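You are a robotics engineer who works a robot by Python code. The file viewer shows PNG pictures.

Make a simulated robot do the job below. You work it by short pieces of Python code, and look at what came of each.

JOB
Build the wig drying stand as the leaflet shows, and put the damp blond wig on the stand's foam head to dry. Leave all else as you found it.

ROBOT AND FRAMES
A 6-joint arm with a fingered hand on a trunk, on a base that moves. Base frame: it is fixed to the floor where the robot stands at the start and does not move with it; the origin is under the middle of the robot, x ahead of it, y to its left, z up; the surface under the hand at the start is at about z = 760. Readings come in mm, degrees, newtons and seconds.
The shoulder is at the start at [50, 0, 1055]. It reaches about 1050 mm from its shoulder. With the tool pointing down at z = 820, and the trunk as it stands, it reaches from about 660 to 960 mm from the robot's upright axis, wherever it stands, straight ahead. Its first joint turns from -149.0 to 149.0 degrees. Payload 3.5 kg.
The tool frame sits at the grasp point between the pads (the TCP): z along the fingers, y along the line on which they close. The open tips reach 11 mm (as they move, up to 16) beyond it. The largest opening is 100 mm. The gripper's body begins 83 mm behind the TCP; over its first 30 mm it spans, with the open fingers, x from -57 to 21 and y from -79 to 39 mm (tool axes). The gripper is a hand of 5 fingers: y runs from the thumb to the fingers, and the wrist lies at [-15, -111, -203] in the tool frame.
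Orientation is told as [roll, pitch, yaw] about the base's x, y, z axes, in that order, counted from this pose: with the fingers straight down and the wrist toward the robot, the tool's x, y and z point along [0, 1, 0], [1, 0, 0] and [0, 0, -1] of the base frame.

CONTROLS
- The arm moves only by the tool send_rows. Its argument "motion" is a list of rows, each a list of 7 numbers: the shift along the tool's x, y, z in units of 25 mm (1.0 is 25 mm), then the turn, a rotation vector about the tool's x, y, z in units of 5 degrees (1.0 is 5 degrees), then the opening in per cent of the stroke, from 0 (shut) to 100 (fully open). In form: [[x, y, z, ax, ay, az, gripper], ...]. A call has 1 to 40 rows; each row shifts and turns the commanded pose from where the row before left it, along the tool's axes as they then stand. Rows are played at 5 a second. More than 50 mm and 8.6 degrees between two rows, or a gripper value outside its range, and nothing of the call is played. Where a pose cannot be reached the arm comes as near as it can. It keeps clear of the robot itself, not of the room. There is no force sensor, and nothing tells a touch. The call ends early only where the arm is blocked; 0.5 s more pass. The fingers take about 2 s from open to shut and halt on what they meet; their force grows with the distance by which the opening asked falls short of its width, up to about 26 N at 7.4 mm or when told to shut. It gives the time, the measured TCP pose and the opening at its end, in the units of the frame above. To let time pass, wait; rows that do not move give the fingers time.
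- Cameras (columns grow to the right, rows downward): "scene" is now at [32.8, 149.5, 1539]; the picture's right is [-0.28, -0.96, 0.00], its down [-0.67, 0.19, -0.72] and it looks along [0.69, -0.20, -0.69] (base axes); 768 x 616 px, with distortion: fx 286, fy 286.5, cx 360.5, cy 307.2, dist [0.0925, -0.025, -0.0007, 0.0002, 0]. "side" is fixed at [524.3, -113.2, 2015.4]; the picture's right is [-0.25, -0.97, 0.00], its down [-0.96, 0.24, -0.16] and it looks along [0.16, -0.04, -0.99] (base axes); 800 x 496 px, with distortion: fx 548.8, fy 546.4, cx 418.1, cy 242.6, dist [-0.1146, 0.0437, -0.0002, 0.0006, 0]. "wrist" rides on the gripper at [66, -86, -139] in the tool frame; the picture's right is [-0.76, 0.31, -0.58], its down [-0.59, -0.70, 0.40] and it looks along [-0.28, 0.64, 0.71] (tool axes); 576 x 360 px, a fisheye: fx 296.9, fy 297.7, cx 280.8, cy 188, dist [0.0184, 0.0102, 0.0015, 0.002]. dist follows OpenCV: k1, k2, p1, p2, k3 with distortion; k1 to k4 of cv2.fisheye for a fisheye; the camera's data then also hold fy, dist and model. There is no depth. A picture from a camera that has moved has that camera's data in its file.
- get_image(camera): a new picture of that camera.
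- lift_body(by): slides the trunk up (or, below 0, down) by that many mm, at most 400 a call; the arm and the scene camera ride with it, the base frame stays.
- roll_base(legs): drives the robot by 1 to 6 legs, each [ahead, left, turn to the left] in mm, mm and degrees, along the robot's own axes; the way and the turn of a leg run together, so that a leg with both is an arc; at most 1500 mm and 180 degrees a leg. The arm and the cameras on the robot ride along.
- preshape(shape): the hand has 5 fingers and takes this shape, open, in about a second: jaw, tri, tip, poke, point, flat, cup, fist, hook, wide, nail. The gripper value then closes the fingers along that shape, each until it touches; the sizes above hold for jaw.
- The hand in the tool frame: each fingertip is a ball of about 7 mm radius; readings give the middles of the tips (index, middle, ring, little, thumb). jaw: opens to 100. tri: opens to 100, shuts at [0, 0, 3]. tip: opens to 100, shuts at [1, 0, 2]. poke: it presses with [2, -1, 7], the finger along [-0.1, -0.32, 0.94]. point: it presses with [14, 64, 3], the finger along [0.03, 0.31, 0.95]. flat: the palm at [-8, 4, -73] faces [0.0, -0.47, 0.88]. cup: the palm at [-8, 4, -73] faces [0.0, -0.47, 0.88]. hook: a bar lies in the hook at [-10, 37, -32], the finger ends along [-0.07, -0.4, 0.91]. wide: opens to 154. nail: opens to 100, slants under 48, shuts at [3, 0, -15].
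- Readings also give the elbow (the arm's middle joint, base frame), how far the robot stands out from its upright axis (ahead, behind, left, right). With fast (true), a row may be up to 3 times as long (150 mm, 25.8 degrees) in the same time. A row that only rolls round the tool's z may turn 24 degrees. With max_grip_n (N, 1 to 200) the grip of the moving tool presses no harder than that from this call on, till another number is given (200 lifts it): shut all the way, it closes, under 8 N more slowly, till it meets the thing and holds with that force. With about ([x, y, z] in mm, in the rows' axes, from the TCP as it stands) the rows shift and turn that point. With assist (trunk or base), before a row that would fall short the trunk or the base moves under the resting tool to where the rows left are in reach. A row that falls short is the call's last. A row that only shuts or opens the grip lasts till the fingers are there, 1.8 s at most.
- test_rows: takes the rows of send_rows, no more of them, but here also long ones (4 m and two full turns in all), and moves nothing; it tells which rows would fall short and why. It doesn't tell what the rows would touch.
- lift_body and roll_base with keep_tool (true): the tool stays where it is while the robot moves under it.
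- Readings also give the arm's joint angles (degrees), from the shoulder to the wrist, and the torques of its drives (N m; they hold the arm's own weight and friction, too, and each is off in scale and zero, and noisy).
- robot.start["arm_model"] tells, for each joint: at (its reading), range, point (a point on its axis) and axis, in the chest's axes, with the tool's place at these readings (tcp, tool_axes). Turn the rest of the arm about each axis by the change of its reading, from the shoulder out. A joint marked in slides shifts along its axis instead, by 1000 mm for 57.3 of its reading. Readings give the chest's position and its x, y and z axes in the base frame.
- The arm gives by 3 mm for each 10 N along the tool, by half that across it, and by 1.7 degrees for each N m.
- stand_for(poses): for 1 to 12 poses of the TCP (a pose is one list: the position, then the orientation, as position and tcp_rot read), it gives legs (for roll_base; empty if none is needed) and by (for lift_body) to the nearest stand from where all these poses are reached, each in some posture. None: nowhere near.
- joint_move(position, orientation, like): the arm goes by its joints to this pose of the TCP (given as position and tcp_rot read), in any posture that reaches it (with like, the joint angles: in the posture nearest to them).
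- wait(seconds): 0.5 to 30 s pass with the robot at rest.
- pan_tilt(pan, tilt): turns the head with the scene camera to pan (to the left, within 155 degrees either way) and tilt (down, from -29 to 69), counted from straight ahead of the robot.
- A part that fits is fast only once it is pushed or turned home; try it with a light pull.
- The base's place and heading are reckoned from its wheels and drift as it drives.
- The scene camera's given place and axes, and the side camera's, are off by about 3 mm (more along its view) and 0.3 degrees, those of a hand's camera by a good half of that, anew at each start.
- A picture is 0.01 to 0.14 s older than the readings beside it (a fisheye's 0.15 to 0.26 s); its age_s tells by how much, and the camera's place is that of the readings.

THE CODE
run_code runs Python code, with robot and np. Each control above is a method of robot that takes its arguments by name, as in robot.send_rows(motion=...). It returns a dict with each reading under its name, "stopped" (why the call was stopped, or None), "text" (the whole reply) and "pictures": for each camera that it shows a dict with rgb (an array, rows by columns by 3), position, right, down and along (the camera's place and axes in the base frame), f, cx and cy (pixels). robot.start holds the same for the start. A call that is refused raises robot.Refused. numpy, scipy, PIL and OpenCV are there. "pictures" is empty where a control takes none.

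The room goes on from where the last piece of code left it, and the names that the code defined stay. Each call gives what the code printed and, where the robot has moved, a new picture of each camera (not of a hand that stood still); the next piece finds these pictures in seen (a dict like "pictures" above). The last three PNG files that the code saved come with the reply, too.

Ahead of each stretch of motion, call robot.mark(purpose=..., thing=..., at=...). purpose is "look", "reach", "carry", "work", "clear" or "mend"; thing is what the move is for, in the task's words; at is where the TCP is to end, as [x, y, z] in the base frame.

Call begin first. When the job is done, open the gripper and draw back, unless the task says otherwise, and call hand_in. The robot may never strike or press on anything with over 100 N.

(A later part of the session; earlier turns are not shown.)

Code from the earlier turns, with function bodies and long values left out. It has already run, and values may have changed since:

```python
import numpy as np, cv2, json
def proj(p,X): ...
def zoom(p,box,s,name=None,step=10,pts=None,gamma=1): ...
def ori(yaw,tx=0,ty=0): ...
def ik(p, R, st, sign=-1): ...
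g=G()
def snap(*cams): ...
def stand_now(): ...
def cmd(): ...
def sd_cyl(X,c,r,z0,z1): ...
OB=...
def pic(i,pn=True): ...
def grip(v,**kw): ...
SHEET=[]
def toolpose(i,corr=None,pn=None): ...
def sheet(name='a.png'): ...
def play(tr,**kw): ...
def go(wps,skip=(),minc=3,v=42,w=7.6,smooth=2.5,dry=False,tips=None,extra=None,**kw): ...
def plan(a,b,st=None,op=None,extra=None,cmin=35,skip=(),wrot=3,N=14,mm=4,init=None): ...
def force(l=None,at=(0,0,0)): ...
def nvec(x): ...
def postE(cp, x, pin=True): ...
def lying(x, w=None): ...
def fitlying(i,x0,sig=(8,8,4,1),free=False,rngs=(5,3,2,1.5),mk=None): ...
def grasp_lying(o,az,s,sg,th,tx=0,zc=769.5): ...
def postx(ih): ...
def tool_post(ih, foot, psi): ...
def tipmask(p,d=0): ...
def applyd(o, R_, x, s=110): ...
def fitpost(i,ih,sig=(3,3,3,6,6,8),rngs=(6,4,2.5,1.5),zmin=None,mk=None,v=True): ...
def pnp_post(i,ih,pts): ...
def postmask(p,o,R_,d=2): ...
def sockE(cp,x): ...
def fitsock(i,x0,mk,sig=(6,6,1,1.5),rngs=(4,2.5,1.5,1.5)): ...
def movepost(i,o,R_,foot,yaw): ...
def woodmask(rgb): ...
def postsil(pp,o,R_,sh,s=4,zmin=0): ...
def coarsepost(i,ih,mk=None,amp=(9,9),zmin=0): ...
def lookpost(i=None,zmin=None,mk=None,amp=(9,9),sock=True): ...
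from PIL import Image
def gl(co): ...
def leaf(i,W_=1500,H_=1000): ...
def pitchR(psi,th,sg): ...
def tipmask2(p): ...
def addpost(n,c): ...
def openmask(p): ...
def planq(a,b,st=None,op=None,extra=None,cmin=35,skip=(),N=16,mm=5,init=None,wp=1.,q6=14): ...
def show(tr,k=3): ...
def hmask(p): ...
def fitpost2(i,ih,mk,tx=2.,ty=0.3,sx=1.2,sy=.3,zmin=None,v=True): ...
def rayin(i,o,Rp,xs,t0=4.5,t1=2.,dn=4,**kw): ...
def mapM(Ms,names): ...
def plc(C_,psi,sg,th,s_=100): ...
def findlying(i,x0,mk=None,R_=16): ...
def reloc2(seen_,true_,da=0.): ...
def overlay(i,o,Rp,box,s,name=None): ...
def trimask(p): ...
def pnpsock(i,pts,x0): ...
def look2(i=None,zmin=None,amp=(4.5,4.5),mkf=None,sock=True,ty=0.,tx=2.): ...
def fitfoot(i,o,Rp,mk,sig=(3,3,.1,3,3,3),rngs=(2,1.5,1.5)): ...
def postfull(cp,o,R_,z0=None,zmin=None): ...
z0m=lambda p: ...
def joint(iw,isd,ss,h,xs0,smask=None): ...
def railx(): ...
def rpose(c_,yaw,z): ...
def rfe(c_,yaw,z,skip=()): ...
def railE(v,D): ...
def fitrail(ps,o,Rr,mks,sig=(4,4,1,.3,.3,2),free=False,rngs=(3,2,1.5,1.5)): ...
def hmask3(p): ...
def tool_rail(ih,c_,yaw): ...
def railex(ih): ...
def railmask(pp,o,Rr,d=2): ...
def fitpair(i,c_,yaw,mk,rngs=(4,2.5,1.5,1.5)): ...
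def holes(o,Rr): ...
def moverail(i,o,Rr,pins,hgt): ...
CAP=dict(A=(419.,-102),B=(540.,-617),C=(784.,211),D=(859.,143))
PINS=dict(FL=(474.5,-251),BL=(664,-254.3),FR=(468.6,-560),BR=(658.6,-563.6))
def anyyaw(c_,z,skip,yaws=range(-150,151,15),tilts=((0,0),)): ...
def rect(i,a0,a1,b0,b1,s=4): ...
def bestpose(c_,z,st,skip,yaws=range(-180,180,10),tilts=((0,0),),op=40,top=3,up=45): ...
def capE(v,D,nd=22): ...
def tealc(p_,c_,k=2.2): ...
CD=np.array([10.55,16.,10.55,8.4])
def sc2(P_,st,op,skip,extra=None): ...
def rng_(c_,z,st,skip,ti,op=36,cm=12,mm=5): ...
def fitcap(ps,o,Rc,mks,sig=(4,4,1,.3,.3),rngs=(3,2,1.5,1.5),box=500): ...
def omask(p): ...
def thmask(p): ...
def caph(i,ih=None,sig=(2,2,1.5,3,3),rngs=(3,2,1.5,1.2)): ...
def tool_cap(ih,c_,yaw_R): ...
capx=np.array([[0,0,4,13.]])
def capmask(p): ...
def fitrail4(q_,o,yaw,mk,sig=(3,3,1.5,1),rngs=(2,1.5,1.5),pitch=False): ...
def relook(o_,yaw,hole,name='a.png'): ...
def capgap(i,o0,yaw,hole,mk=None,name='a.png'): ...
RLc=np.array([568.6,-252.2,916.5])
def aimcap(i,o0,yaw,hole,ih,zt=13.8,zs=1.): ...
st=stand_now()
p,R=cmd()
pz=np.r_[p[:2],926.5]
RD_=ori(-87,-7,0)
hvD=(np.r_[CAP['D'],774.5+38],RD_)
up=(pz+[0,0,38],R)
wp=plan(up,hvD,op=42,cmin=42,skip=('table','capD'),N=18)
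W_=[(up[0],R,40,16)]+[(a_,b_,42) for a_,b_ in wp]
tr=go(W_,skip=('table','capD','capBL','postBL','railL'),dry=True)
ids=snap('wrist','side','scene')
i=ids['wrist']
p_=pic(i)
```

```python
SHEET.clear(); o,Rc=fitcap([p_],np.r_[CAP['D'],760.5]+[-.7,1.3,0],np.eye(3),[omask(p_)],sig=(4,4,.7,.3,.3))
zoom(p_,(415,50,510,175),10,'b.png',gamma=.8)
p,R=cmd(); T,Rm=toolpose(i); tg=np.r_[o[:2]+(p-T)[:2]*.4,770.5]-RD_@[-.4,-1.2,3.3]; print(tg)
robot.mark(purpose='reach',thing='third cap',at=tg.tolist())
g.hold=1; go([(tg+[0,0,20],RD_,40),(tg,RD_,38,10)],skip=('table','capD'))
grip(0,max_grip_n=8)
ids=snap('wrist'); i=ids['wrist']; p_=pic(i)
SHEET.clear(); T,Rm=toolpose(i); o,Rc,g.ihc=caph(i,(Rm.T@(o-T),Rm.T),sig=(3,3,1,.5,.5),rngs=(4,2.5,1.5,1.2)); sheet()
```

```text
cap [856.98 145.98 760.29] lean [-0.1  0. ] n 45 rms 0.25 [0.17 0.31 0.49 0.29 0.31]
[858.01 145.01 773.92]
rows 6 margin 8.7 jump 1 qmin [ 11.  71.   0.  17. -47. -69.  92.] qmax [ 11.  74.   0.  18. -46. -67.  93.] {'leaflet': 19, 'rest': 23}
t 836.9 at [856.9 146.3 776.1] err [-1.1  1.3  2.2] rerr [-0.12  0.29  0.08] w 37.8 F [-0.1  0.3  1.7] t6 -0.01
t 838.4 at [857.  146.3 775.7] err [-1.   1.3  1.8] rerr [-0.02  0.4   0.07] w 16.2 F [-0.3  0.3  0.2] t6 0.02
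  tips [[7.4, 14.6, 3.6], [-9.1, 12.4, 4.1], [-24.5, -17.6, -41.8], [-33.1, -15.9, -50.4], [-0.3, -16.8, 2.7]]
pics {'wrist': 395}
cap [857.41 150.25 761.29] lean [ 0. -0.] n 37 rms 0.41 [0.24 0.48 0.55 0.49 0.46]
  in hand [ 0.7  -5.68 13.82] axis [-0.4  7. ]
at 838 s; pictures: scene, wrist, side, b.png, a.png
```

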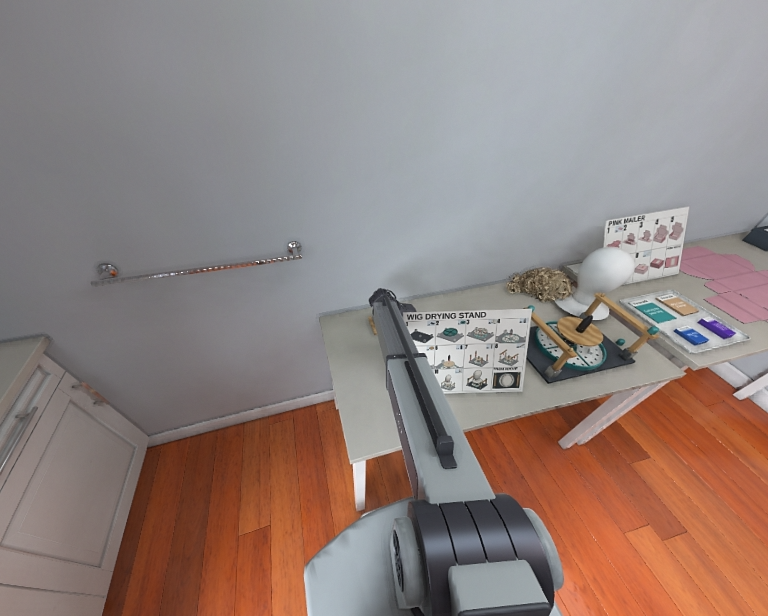

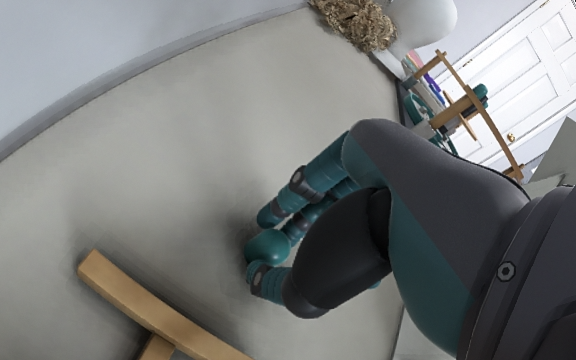

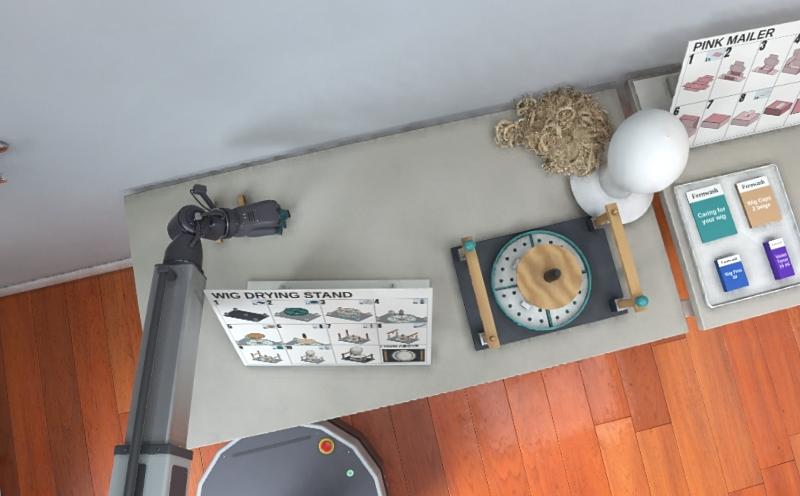

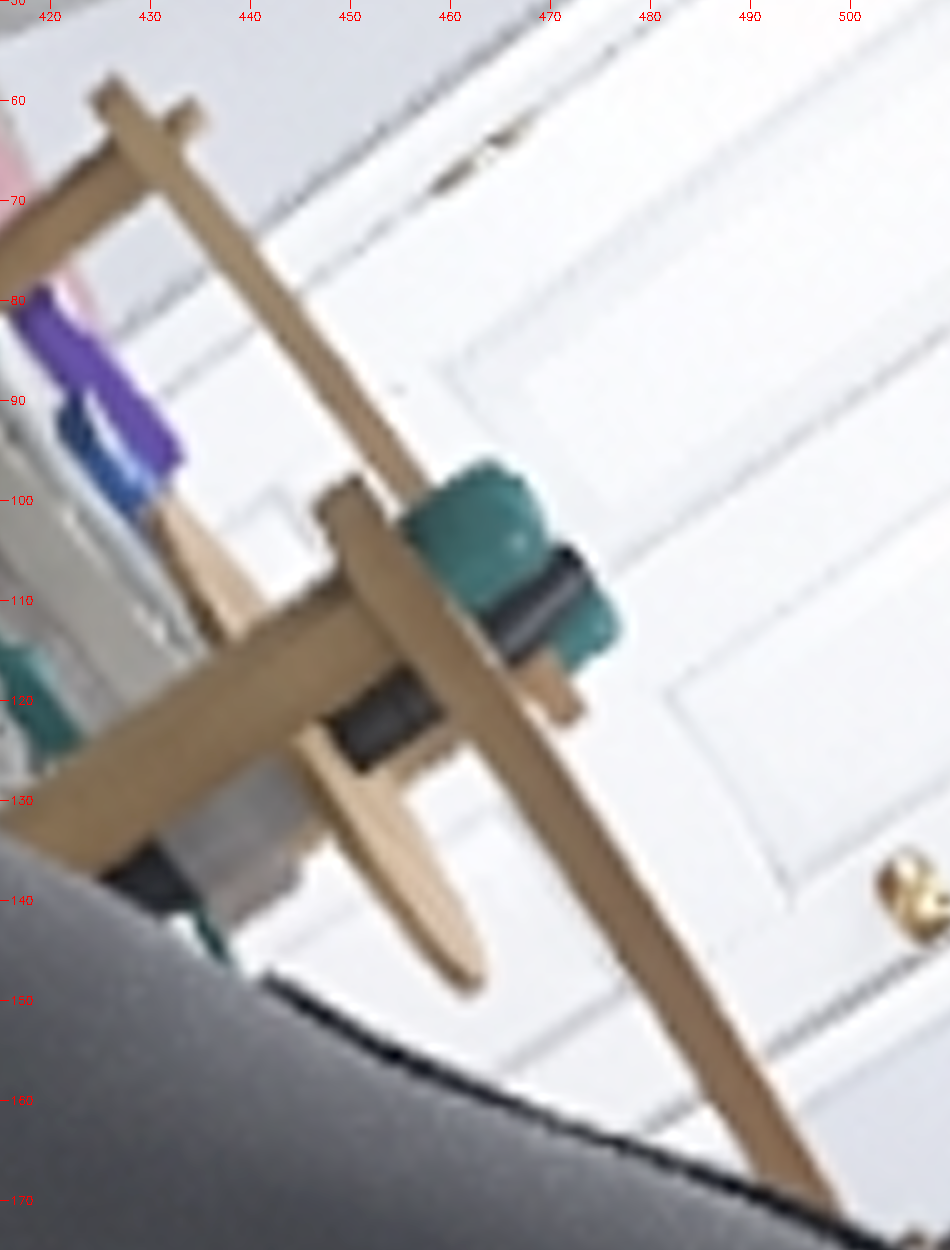

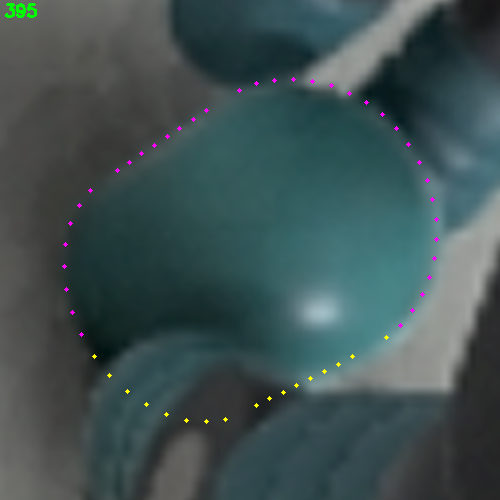

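```python
zoom(p_,(440,60,510,130),14,'b.png',gamma=1)
OB.pop('capD',None); p,R=cmd(); up=(p+[0,2,40],R)
for yw in (-90,-80,-70,-60,-50):
    pl=tool_cap(g.ihc,np.r_[PINS['FL'],929+26],ori(yw,-7,0)); print(yw,[sc2([(pl[0]+[0,0,z],pl[1])],stand_now(),40,('postFL','railL')) for z in (0,-46)],ik(pl[0],pl[1],stand_now())[0].round(0))
RFL=ori(-72,-7,0); pl=tool_cap(g.ihc,np.r_[PINS['FL'],929+26],RFL)
wp=plan(up,pl,op=20,extra=capx,cmin=40,N=22,skip=('table',))
g.hold=2; W_=[(p,R,0),(p+[0,0,12],R,0,6),(up[0],R,0,20)]+[(a_,b_,0) for a_,b_ in wp]
tr=go(W_[1:],skip=('table',),extra=capx,dry=True); show(tr,2)
```

```text
-90 [' 47.1 leaflet  61', ' 43.1 leaflet  32'] [ 57.  85.   0.  10. -30. -50.  45.]
-80 [' 47.1 leaflet  74', ' 43.0 leaflet  48'] [ 59.  85.   0.   9. -21. -45.  31.]
-70 [' 47.0 leaflet  90', ' 43.0 leaflet  66'] [ 61.  85.   0.   9. -10. -42.  14.]
-60 [' 47.1 leaflet 107', ' 43.0 leaflet  84'] [ 63.  85.   0.   9.   3. -41.  -4.]
-50 [' 47.1 leaflet 115', ' 43.1 column   90'] [ 65.  85.   0.  10.  15. -43. -22.]
plan cost 2.3 viol 0.1 [ 56. -16.  95.  -0.  72. -19.  20.  15.   7.   4.  14.  -5.  -5.   6.  -4.]
rows 25 margin 8.8 jump 6 qmin [ 10.  71.   0.   9. -47. -86.  17.] qmax [ 61.  91.   0.  17. -12. -42.  93.] {'wall': 62, 'leaflet': 19, 'rest': 33, 'postFL': 23, 'railL': 35, 'capBL': 70}
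[[858, 145, 775], [858, 145, 787], [856, 151, 827], [830, 135, 888], [789, 76, 925], [749, 9, 950], [714, -62, 973], [682, -134, 996], [644, -203, 1016], [579, -243, 1010], [505, -253, 982], [475, -255, 969], [475, -255, 969]]
[[-47, -67, 93], [-47, -68, 93], [-46, -73, 89], [-47, -84, 81], [-46, -85, 73], [-44, -81, 65], [-40, -76, 57], [-33, -70, 47], [-24, -64, 36], [-17, -55, 26], [-13, -46, 20], [-12, -42, 17], [-12, -42, 17]]
at 838 s; pictures: b.png
```

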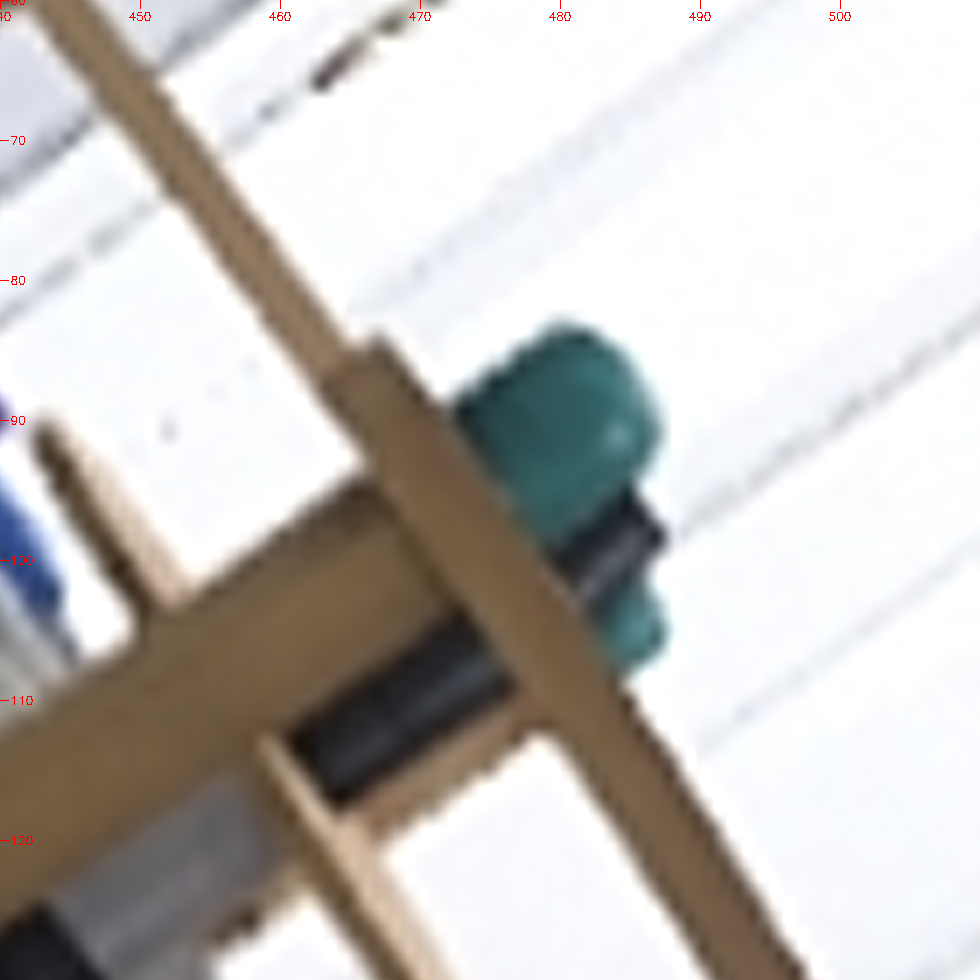

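```python
robot.mark(purpose='carry',thing='third cap',at=[*PINS['FL'],931])
go(W_[1:],skip=('table',),extra=capx,minc=15); print(g.last['fingertips'])
ids=snap('wrist'); i=ids['wrist']; p_=pic(i)
SHEET.clear(); o,Rc,ih2=caph(i,rngs=(4,2.5,1.5,1.2))
mv,o_,Rr=aimcap(i,RLc,-1.2,-1,ih2)
```

```text
rows 25 margin 8.8 jump 6 qmin [ 10.  71.   0.   9. -47. -86.  17.] qmax [ 61.  91.   0.  17. -12. -42.  93.] {'wall': 62, 'leaflet': 19, 'rest': 33, 'postFL': 23, 'railL': 35, 'capBL': 70}
t 844.4 at [ 473.5 -256.4  972.8] err [-1.5 -1.4  3.4] rerr [-0.03  0.09 -0.2 ] w 13.1 F [-0.6  0.9  1.4] t6 0.03
[[8.9, 12.6, 2.9], [-8.8, 10.5, 2.9], [-22.7, -18.8, -55.3], [-31.8, -17.1, -63.2], [-0.3, -16.8, 2.7]]
pics {'wrist': 396}
cap [ 474.36 -254.23  959.69] lean [-0.2  0.8] n 36 rms 0.41 [0.26 0.6  0.85 2.2  1.36]
  in hand [ 1.46 -3.35 12.8 ] axis [-0.   6.1]
rail [ 569.07 -252.6   915.94] yaw -1.18 [] n 165 rms 0.38 [0.08 0.12 0.2  0.04]
cap [ 474.44 -254.25  960.  ] lean [-0.2  2.3] n 36 rms 0.47 [0.26 0.59 0.8  2.18 1.32]
hole [ 474.1 -250.6  915.9] cap [ 474.4 -254.2  960. ] -> [ 474.2 -255.1  959. ] move [ -0.1   4.4 -43.1]
at 844 s; pictures: scene, wrist, side, a.png
```

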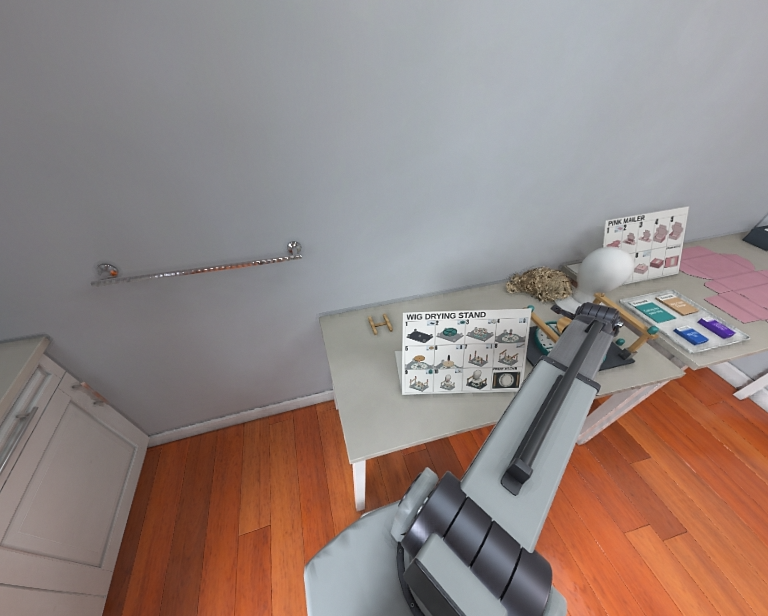

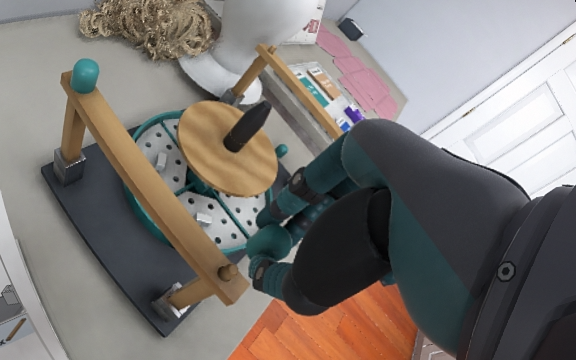

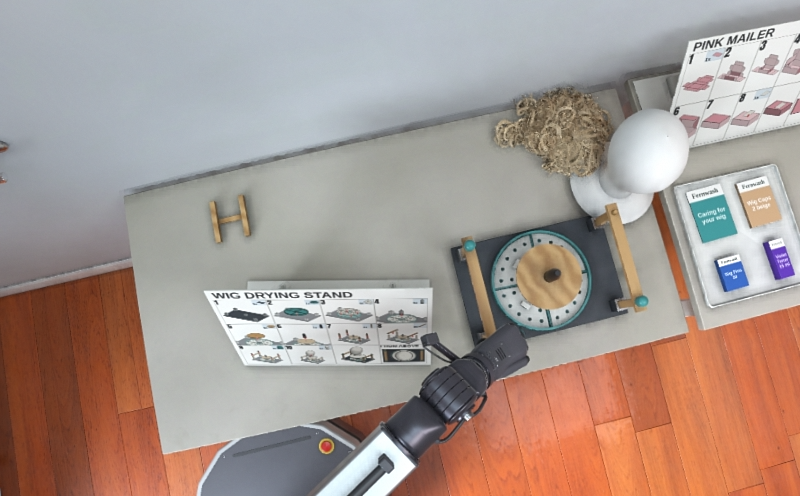

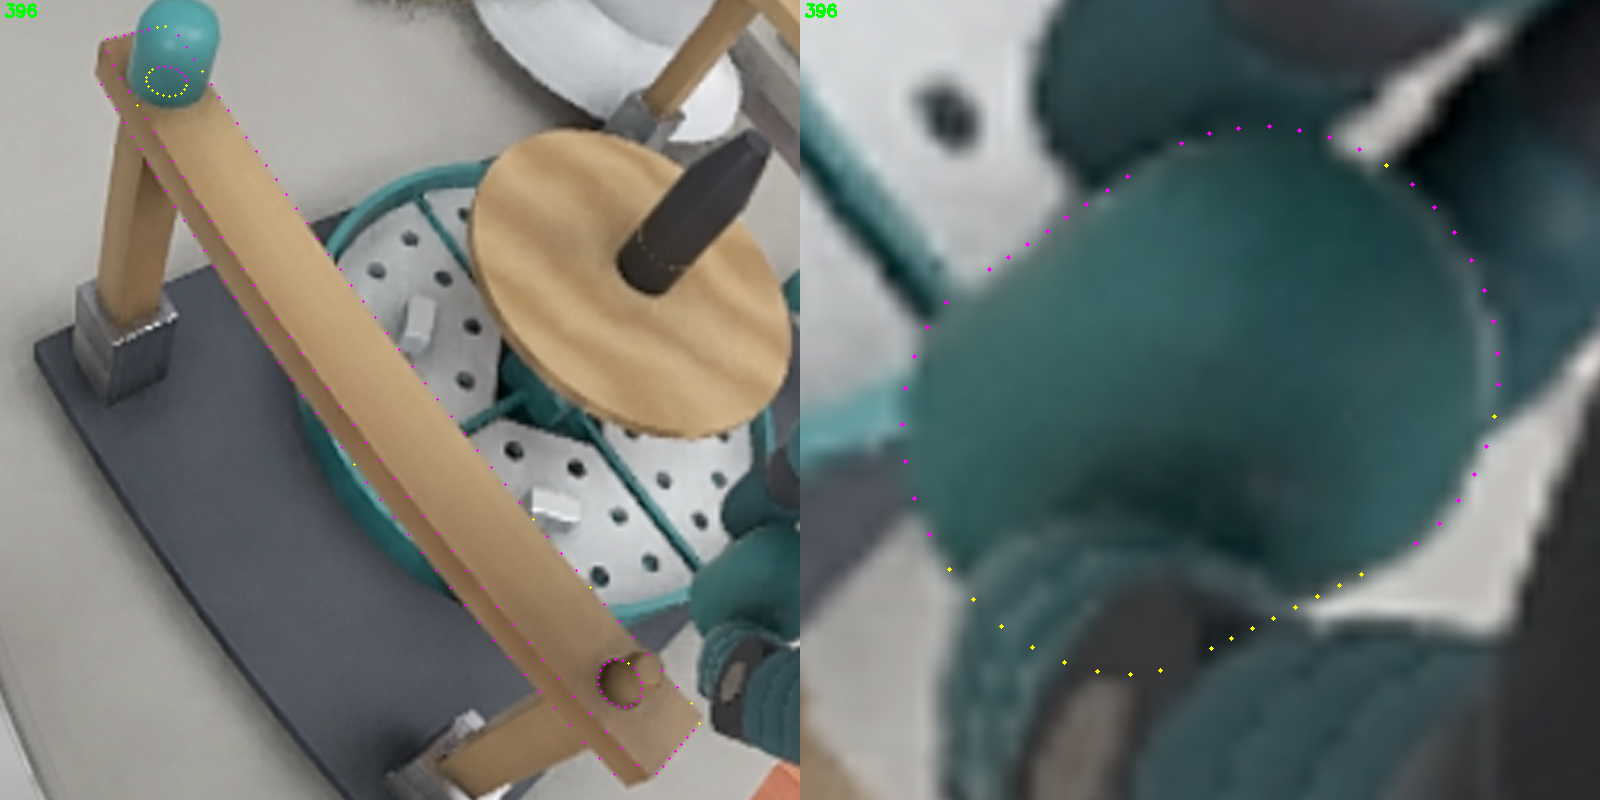

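```python
p,R=cmd(); q0=np.r_[p[:2]+[-.1,4.6],0]
g.hold=1; go([(q0+[0,0,946],R,0,10),(q0+[0,0,934.5],R,0,3)],skip=('table','postFL','railL')); print(g.last['fingertips'])
i3,o3,Rr3=relook(o_,-1.2,-1)
F_=force()[0]; assert np.abs(F_).max()<3.5,F_
robot.mark(purpose='work',thing='third cap',at=np.r_[q0[:2],929].tolist())
g.hold=2; go([(q0+[0,0,921.5],R,0,2.2)],skip=('table','postFL','railL'),max_grip_n=13); print(g.last['fingertips'])
i4,o3,Rr3=relook(o3,-1.2,-1,'b.png')
```

```text
rows 10 margin 43.8 jump 1 qmin [ 60.  82.   0.   9. -13. -42.  17.] qmax [ 60.  85.   0.   9. -12. -39.  19.] {'leaflet': 70}
t 846.5 at [ 474.2 -249.6  936.6] err [-0.8  0.8  2.1] rerr [-0.03  0.09 -0.2 ] w 13.1 F [ 0.2 -0.6 -0.4] t6 0.02
[[8.9, 12.6, 2.9], [-8.8, 10.5, 2.9], [-22.7, -18.8, -55.3], [-31.8, -17.1, -63.2], [-0.3, -16.8, 2.7]]
pics {'wrist': 397}
rail [ 570.02 -251.83  913.9 ] yaw -1.42 [] n 129 rms 0.35 [0.64 0.39 0.5  0.05]
cap [ 475.11 -245.9   923.97] lean [0.6 0.4] n 36 rms 0.36 [0.24 0.55 0.84 2.37 1.25]
hole [ 475.1 -249.5  913.9] cap-hole [ 0.1  3.6 10.1] cap slip [-0.   1.   0.5] if unslipped [0.1 2.6 9.6]
rows 11 margin 42.7 jump 0 qmin [ 60.  81.   0.   9. -13. -39.  19.] qmax [ 60.  82.   0.   9. -13. -38.  19.] {'leaflet': 63, 'struts': 66}
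t 848.8 at [ 475.5 -250.4  928.1] err [ 0.6 -0.   6.6] rerr [-0.22  0.03 -0.2 ] w 12.1 F [-0.6 -0.4 14.2] t6 -0.06
[[8.9, 11.3, 2.5], [-9.9, 9.8, 3.6], [-22.7, -18.8, -55.3], [-33.1, -16.7, -62.4], [-1.5, -15.1, 1.7]]
pics {'wrist': 398}
rail [ 569.66 -251.84  915.8 ] yaw -1.53 [] n 127 rms 0.35 [0.62 0.37 0.45 0.04]
cap [ 475.16 -246.35  920.63] lean [-0.3  2.8] n 30 rms 0.31 [0.26 0.64 0.89 1.99 1.25]
hole [ 474.7 -249.3  915.8] cap-hole [0.5 2.9 4.8] cap slip [0.1 0.7 3.1] if unslipped [0.4 2.2 1.8]
at 849 s; pictures: scene, wrist, side, a.png, b.png
```

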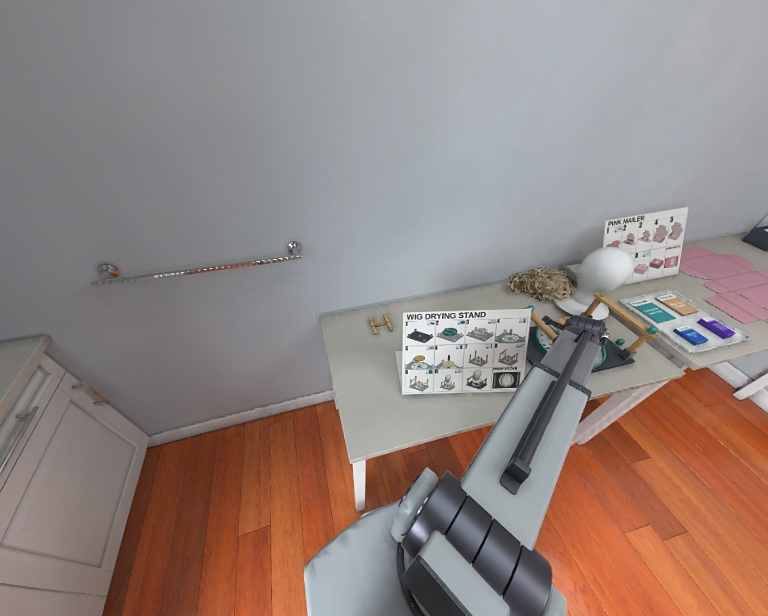

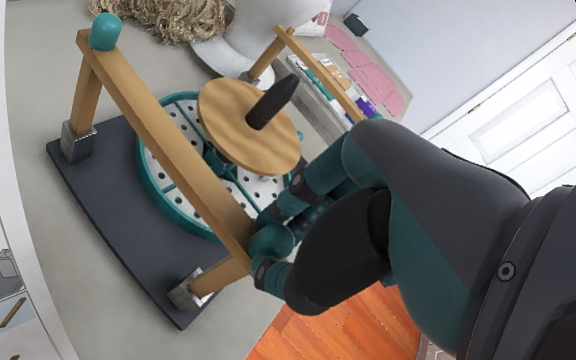

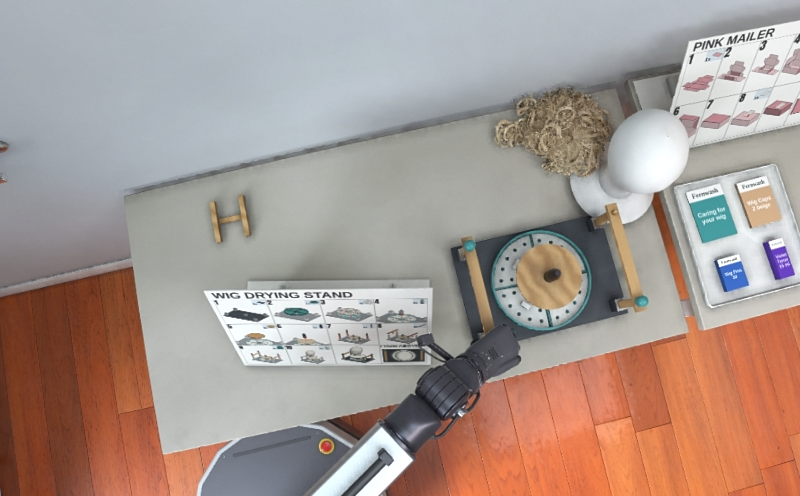

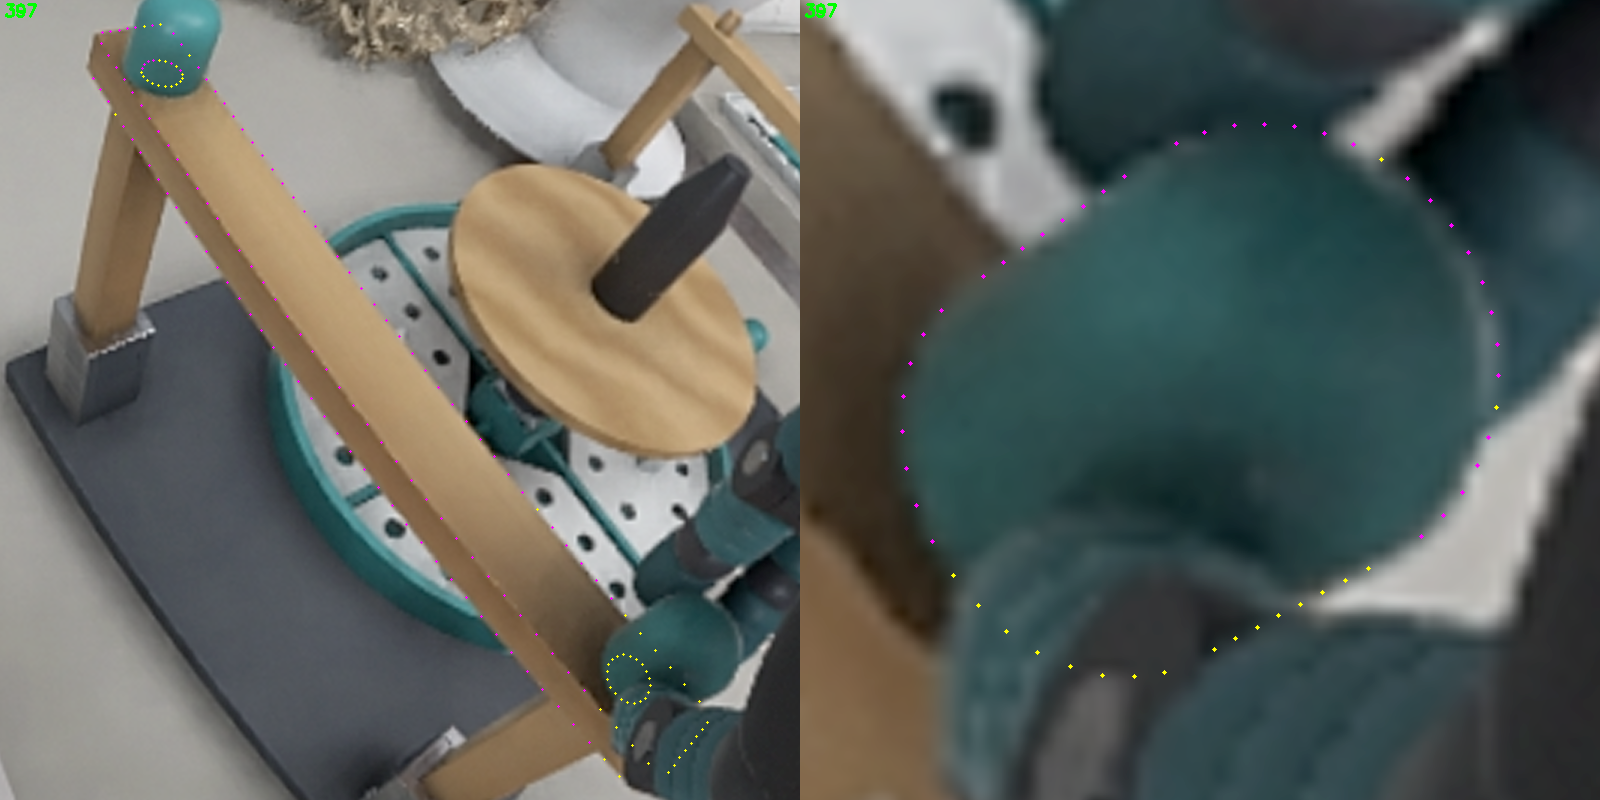

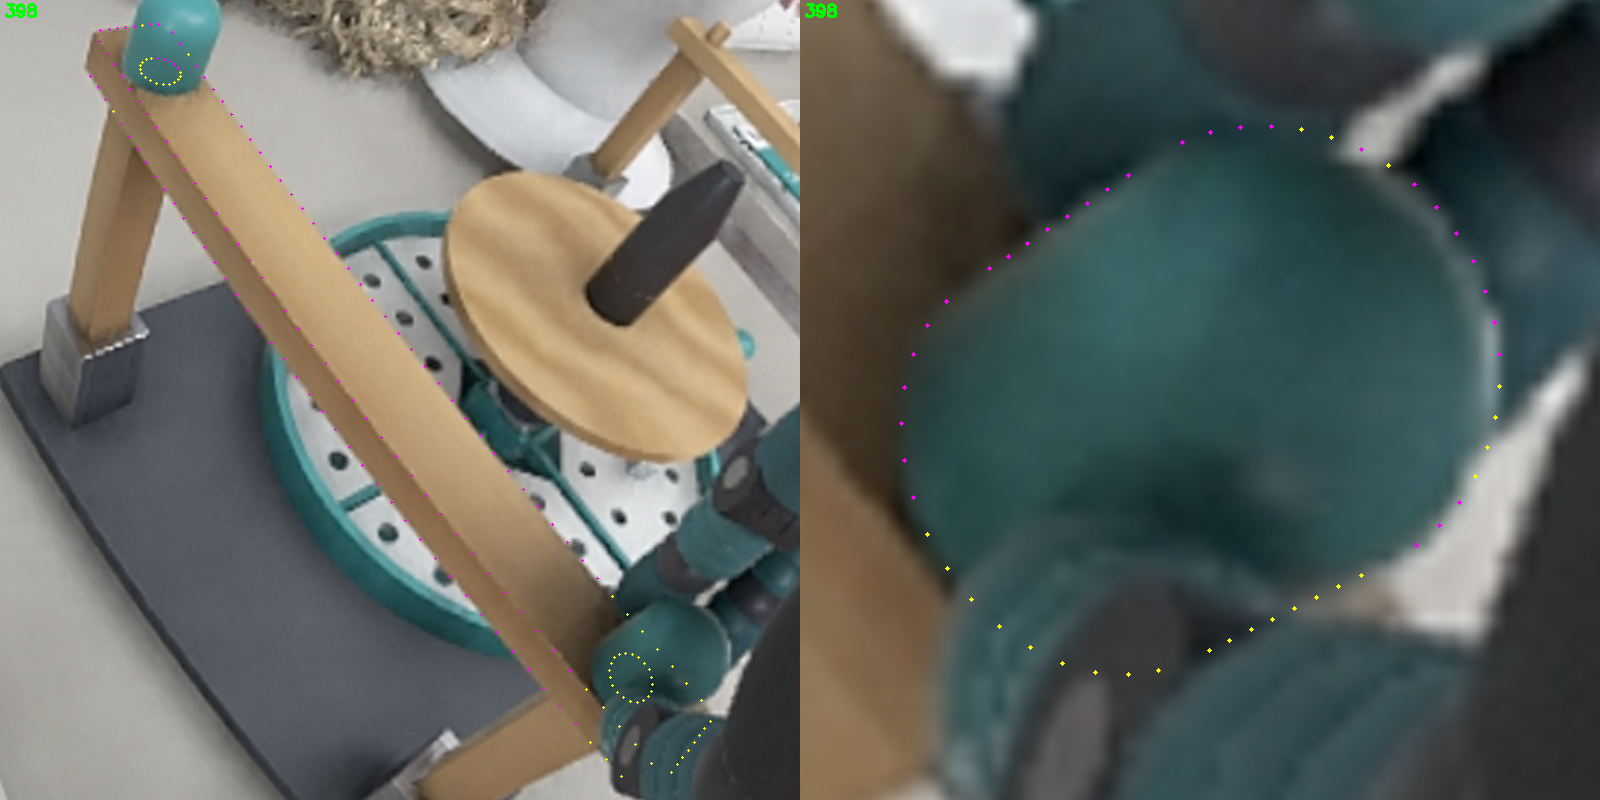

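```python
p,R=cmd(); g.hold=2; go([(np.r_[p[:2],929.5],R,0,4.5),(np.r_[p[:2],935.5],R,0,2.5)],skip=('table','postFL','railL')); print(g.last['fingertips'])
i5=snap('wrist')['wrist']
Image.fromarray(np.hstack([zoom(pic(k),(160,195,310,330),3.5,gamma=.6,step=20) for k in (i3,i4,i5)])).save('a.png')
SHEET.clear()
for k in (i4,i5):
    q_=pic(k); o5,R5=fitrail4(q_,o3,-1.5,capmask(q_),rngs=(4,2.5,1.5,1.5),pitch=True); print((o5+R5@[-95,0,0]).round(1),(o5+R5@[95,0,0]).round(1))
```

```text
rows 9 margin 42.8 jump 0 qmin [ 60.  81.   0.   9. -13. -39.  19.] qmax [ 60.  82.   0.   9. -13. -38.  19.] {'leaflet': 64, 'struts': 67}
t 850.7 at [ 473.2 -249.3  936.3] err [-1.8  1.   0.8] rerr [ 0.16  0.16 -0.2 ] w 11.2 F [-0.3  2.1  0.4] t6 -0.0
[[7.6, 10.8, 3.6], [-9.8, 10.1, 3.7], [-22.7, -18.8, -55.3], [-33.1, -16.7, -62.4], [-0.8, -15.9, 2.8]]
pics {'wrist': 399}
rail [ 569.59 -251.77  915.88] yaw -1.54 [-0.01] n 126 rms 0.34 [1.15 0.36 0.44 0.32 0.41]
[ 474.6 -249.2  915.9] [ 664.6 -254.3  915.9]
rail [ 570.29 -251.53  917.99] yaw -1.20 [-1.77] n 125 rms 0.29 [1.2  0.36 0.47 0.33 0.44]
[ 475.4 -249.5  920.9] [ 665.2 -253.5  915.1]
at 851 s; pictures: scene, wrist, side, a.png
```

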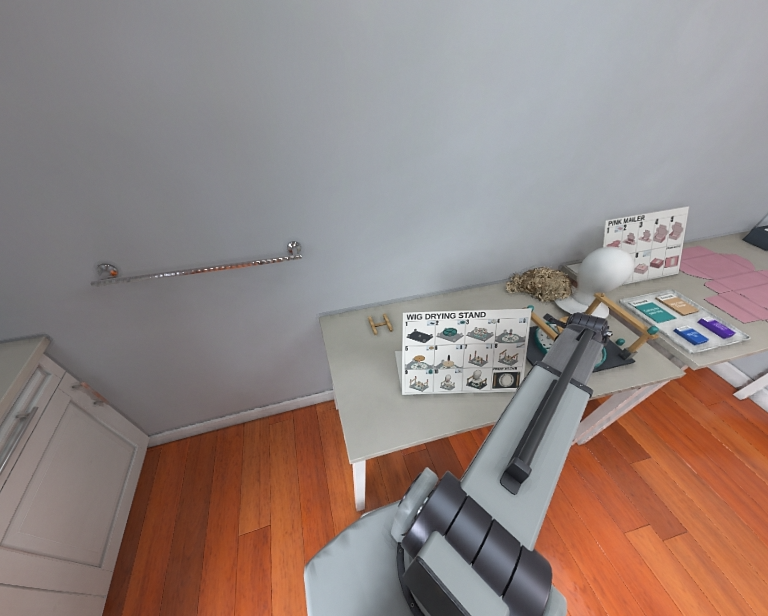

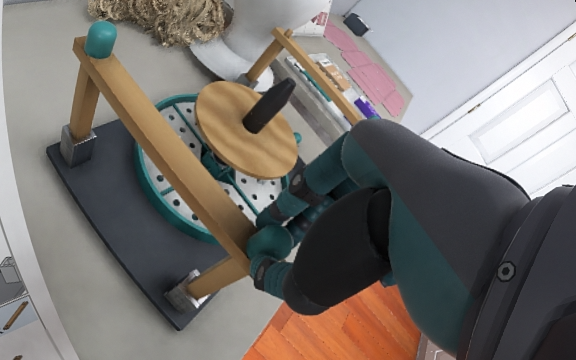

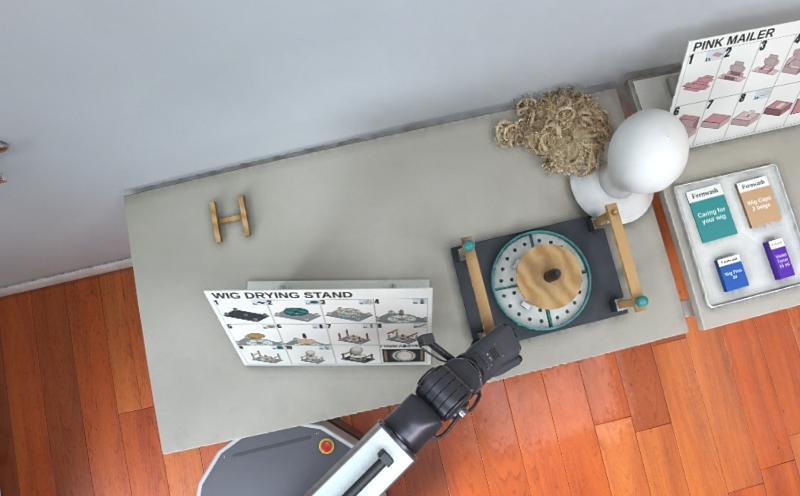

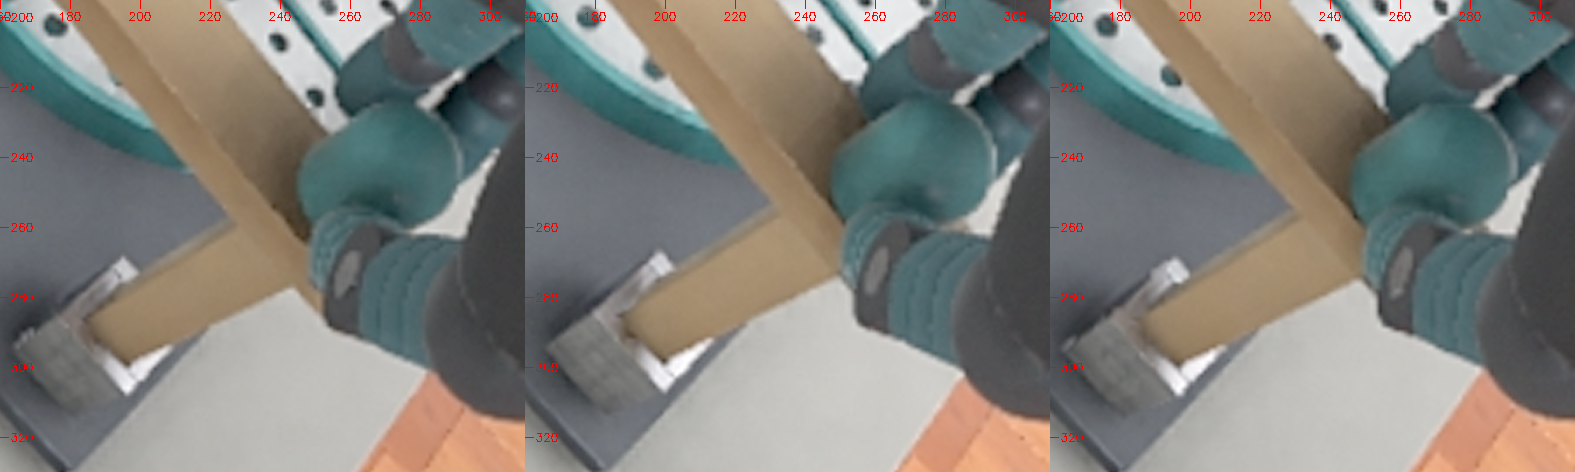

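```python
p,R=cmd(); g.hold=0; pz=np.r_[p[:2],925.5]
go([(pz,R,0,4)],skip=('table','postFL','railL'))
robot.mark(purpose='clear',thing='third cap',at=(pz+[-10,-10,70]).tolist())
play([(pz+[0,0,2.5],R,0.),(pz+[0,0,2.5],R,42.)],max_grip_n=8); print(g.last['fingertips'])
if g.last['gripper_width']<33: grip(42)
OB['capFL']=lambda X:sd_cyl(X,(474.5,-250),11,917,942)
g.hold=1; go([(pz+[0,0,32],R,42,16),(pz+[-10,-10,70],R,42)],skip=('table','postFL','railL','capFL'))
ids=snap('wrist','side','scene'); o5,R5=capgap(ids['wrist'],np.array([569.,-252,916]),-1.3,-1)
```

```text
rows 5 margin 43.0 jump 0 qmin [ 60.  81.   0.   9. -13. -39.  19.] qmax [ 60.  82.   0.   9. -13. -38.  19.] {'leaflet': 65, 'struts': 69}
t 851.8 at [ 473.7 -249.4  931.2] err [-1.3  1.   5.7] rerr [ 0.06  0.13 -0.2 ] w 11.2 F [-1.2  1.5  5.6] t6 -0.0
t 853.9 at [ 473.8 -249.1  930.9] err [-1.2  1.3  2.9] rerr [ 0.06  0.13 -0.2 ] w 42.7 F [-0.1  0.4  0.7] t6 0.01
[[9.2, 27.3, 4.0], [-8.4, 27.7, 4.3], [-23.6, -16.7, -43.3], [-33.1, -15.9, -51.6], [0.0, -28.4, 3.1]]
rows 7 margin 43.5 jump 2 qmin [ 60.  81.   0.   9. -13. -44.  15.] qmax [ 61.  87.   0.   9. -11. -39.  19.] {'leaflet': 68}
t 855.6 at [ 463.6 -259.7  996.9] err [-1.4  0.7  1.4] rerr [ 0.06  0.13 -0.2 ] w 42.6 F [-0.   0.1  0.3] t6 0.01
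pics {'wrist': 400, 'side': 401, 'scene': 402}
rail [ 567.4  -252.65  916.71] yaw -1.16 [] n 137 rms 0.33 [0.1  0.13 0.24 0.04]
cap [ 472.46 -250.13  918.4 ] lean [-0.1 -0.6] n 54 rms 0.35 [0.14 0.46 0.93 0.87 0.43]
cap-hole [0.04 0.6  1.69]
at 856 s; pictures: scene, wrist, side, a.png
```

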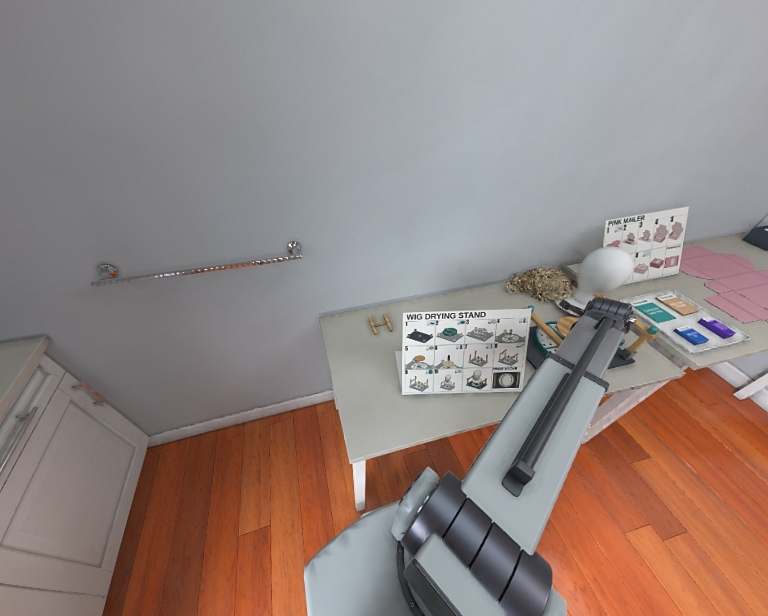

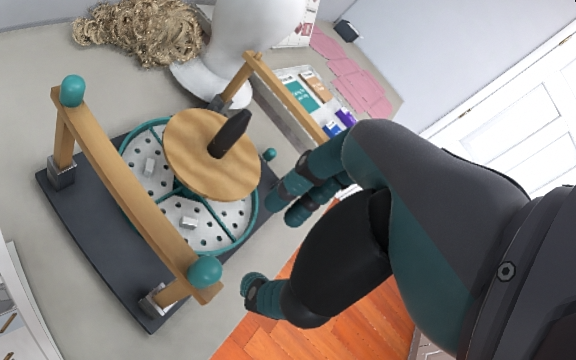

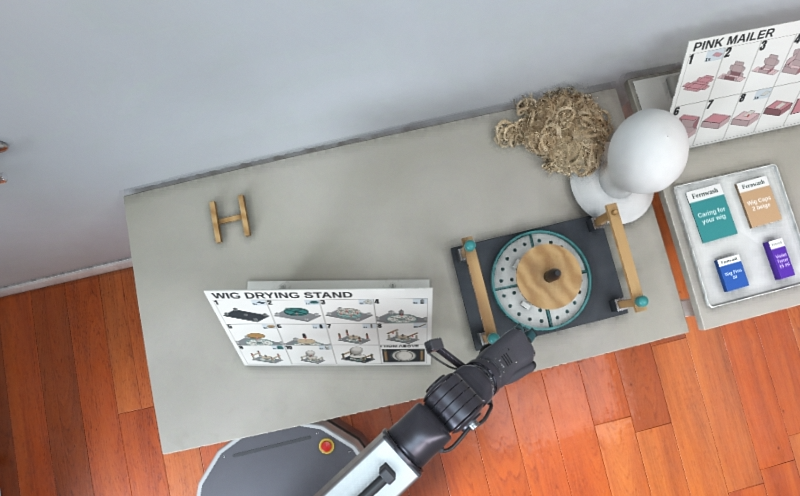

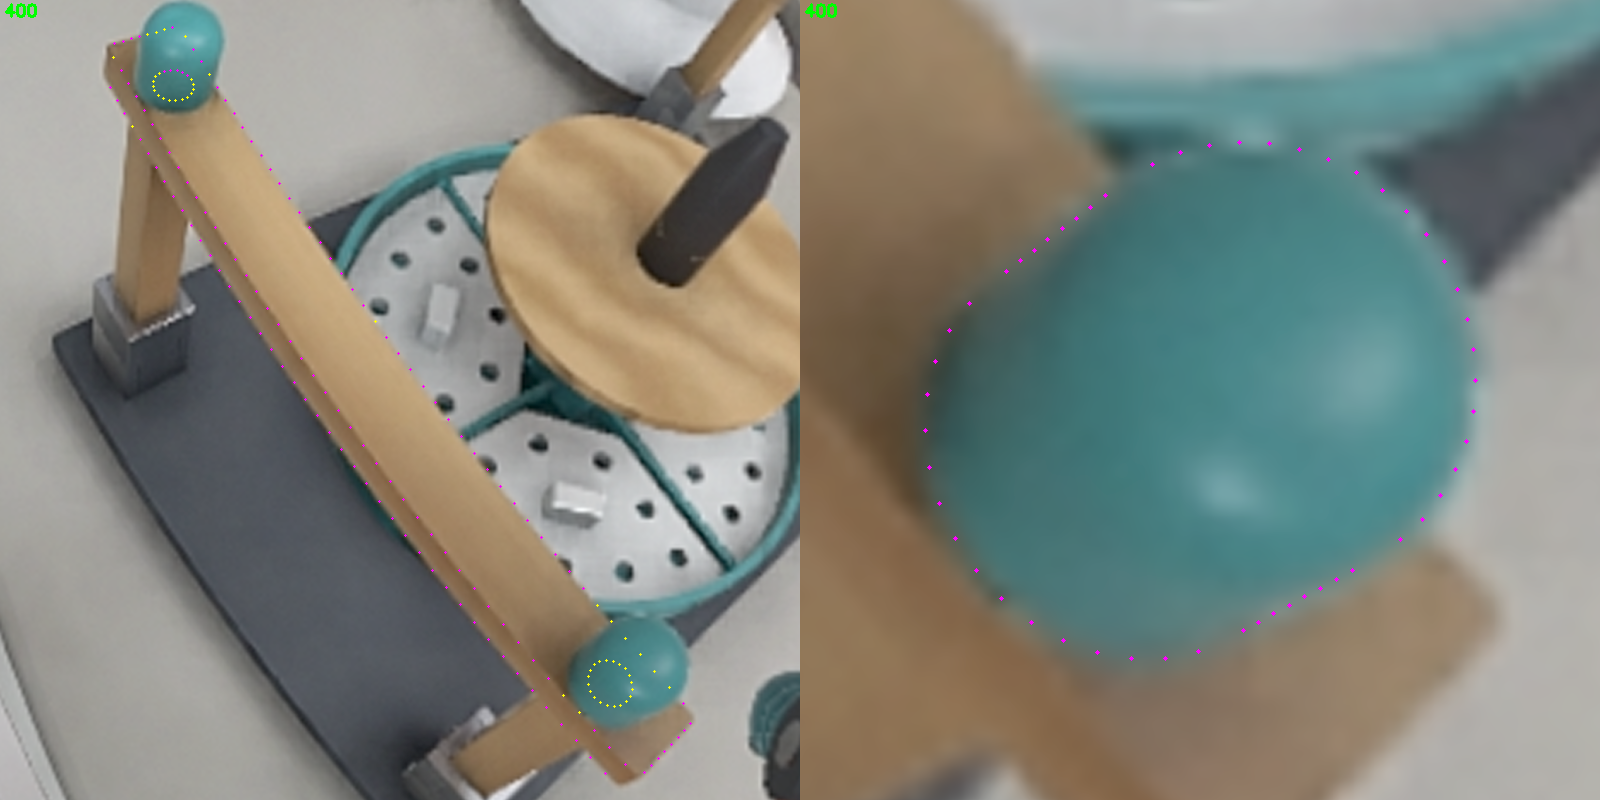

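```python
res=[]; HC=np.array([752,-665,880.])
for i in range(20,403):
    try: q_=pic(i)
    except Exception as e: continue
    if q_['model']!='fisheye': continue
    X_=np.array([HC+[0,0,-115],HC+[0,-10,140],HC]); d_=X_-np.array(q_['position'])
    if (d_@np.array(q_['along'])/np.linalg.norm(d_,axis=1)).min()<0.3: continue
    u=proj(q_,X_)
    if (u[:,0]<0).any() or (u[:,0]>576).any() or (u[:,1]<0).any() or (u[:,1]>360).any(): continue
    m=trimask(q_); ui=u.astype(int); 
    if m[ui[:,1],ui[:,0]].any(): continue
    v=-d_[2]; res.append((i,round(np.linalg.norm(v)),round(np.degrees(np.arctan2(v[1],v[0]))),round(np.degrees(np.arcsin(v[2]/np.linalg.norm(v)))),q_['stand']))
print(res)
```

```text
[(225, 1010, 83, 3, 7), (226, 1033, 82, 2, 7), (227, 1038, 81, 2, 7), (236, 541, 129, 18, 7), (238, 542, 129, 18, 7), (239, 542, 129, 18, 7), (240, 542, 129, 18, 7), (281, 320, 130, 38, 11), (282, 300, 130, 34, 11), (283, 300, 130, 34, 11), (286, 302, 130, 34, 11), (287, 295, 130, 32, 11), (292, 297, 130, 33, 11), (340, 568, 125, 31, 14), (375, 448, 155, 25, 15), (376, 447, 154, 25, 15), (377, 449, 155, 25, 15), (379, 447, 155, 25, 15), (388, 563, 95, 24, 16), (389, 547, 95, 21, 16), (390, 546, 95, 20, 16), (391, 548, 95, 21, 16), (392, 935, 80, 4, 16)]
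at 856 s; pictures: none, as the robot has not moved
```

```python
def vview(i,c_,half=170,n=500,gamma=1.,pts=None):
    q_=pic(i); cp=np.array(q_['position']); a_=np.array(c_,float)-cp; a_/=np.linalg.norm(a_); r_=np.cross(a_,[0,0,1.]); r_/=np.linalg.norm(r_); d_=np.cross(a_,r_); t=np.linspace(-half,half,n); A_,B_=np.meshgrid(t,t)
    X_=np.array(c_)+A_[...,None]*r_+B_[...,None]*d_; u=proj(q_,X_.reshape(-1,3)).reshape(n,n,2).astype(np.float32); im=cv2.remap(q_['rgb'],u[...,0],u[...,1],cv2.INTER_CUBIC); im=np.ascontiguousarray((255*(im/255.)**gamma).astype(np.uint8))
    if pts is not None:
        w=np.array(pts)-cp; w=w/(w@a_)[:,None]*np.linalg.norm(np.array(c_)-cp)
        for x_,y_ in zip(w@r_,w@d_): cv2.circle(im,(int(round((x_+half)/(2*half)*(n-1))),int(round((y_+half)/(2*half)*(n-1)))),1,(255,0,255),-1)
    cv2.putText(im,str(i),(4,16),0,0.55,(0,255,0),2); return im
SHEET.clear()
for i in (236,283,340,364,381,388,392,394,401): SHEET.append(vview(i,HC+[0,0,10],180,520,1.5))
sheet()
```

```text
at 856 s; pictures: a.png
```

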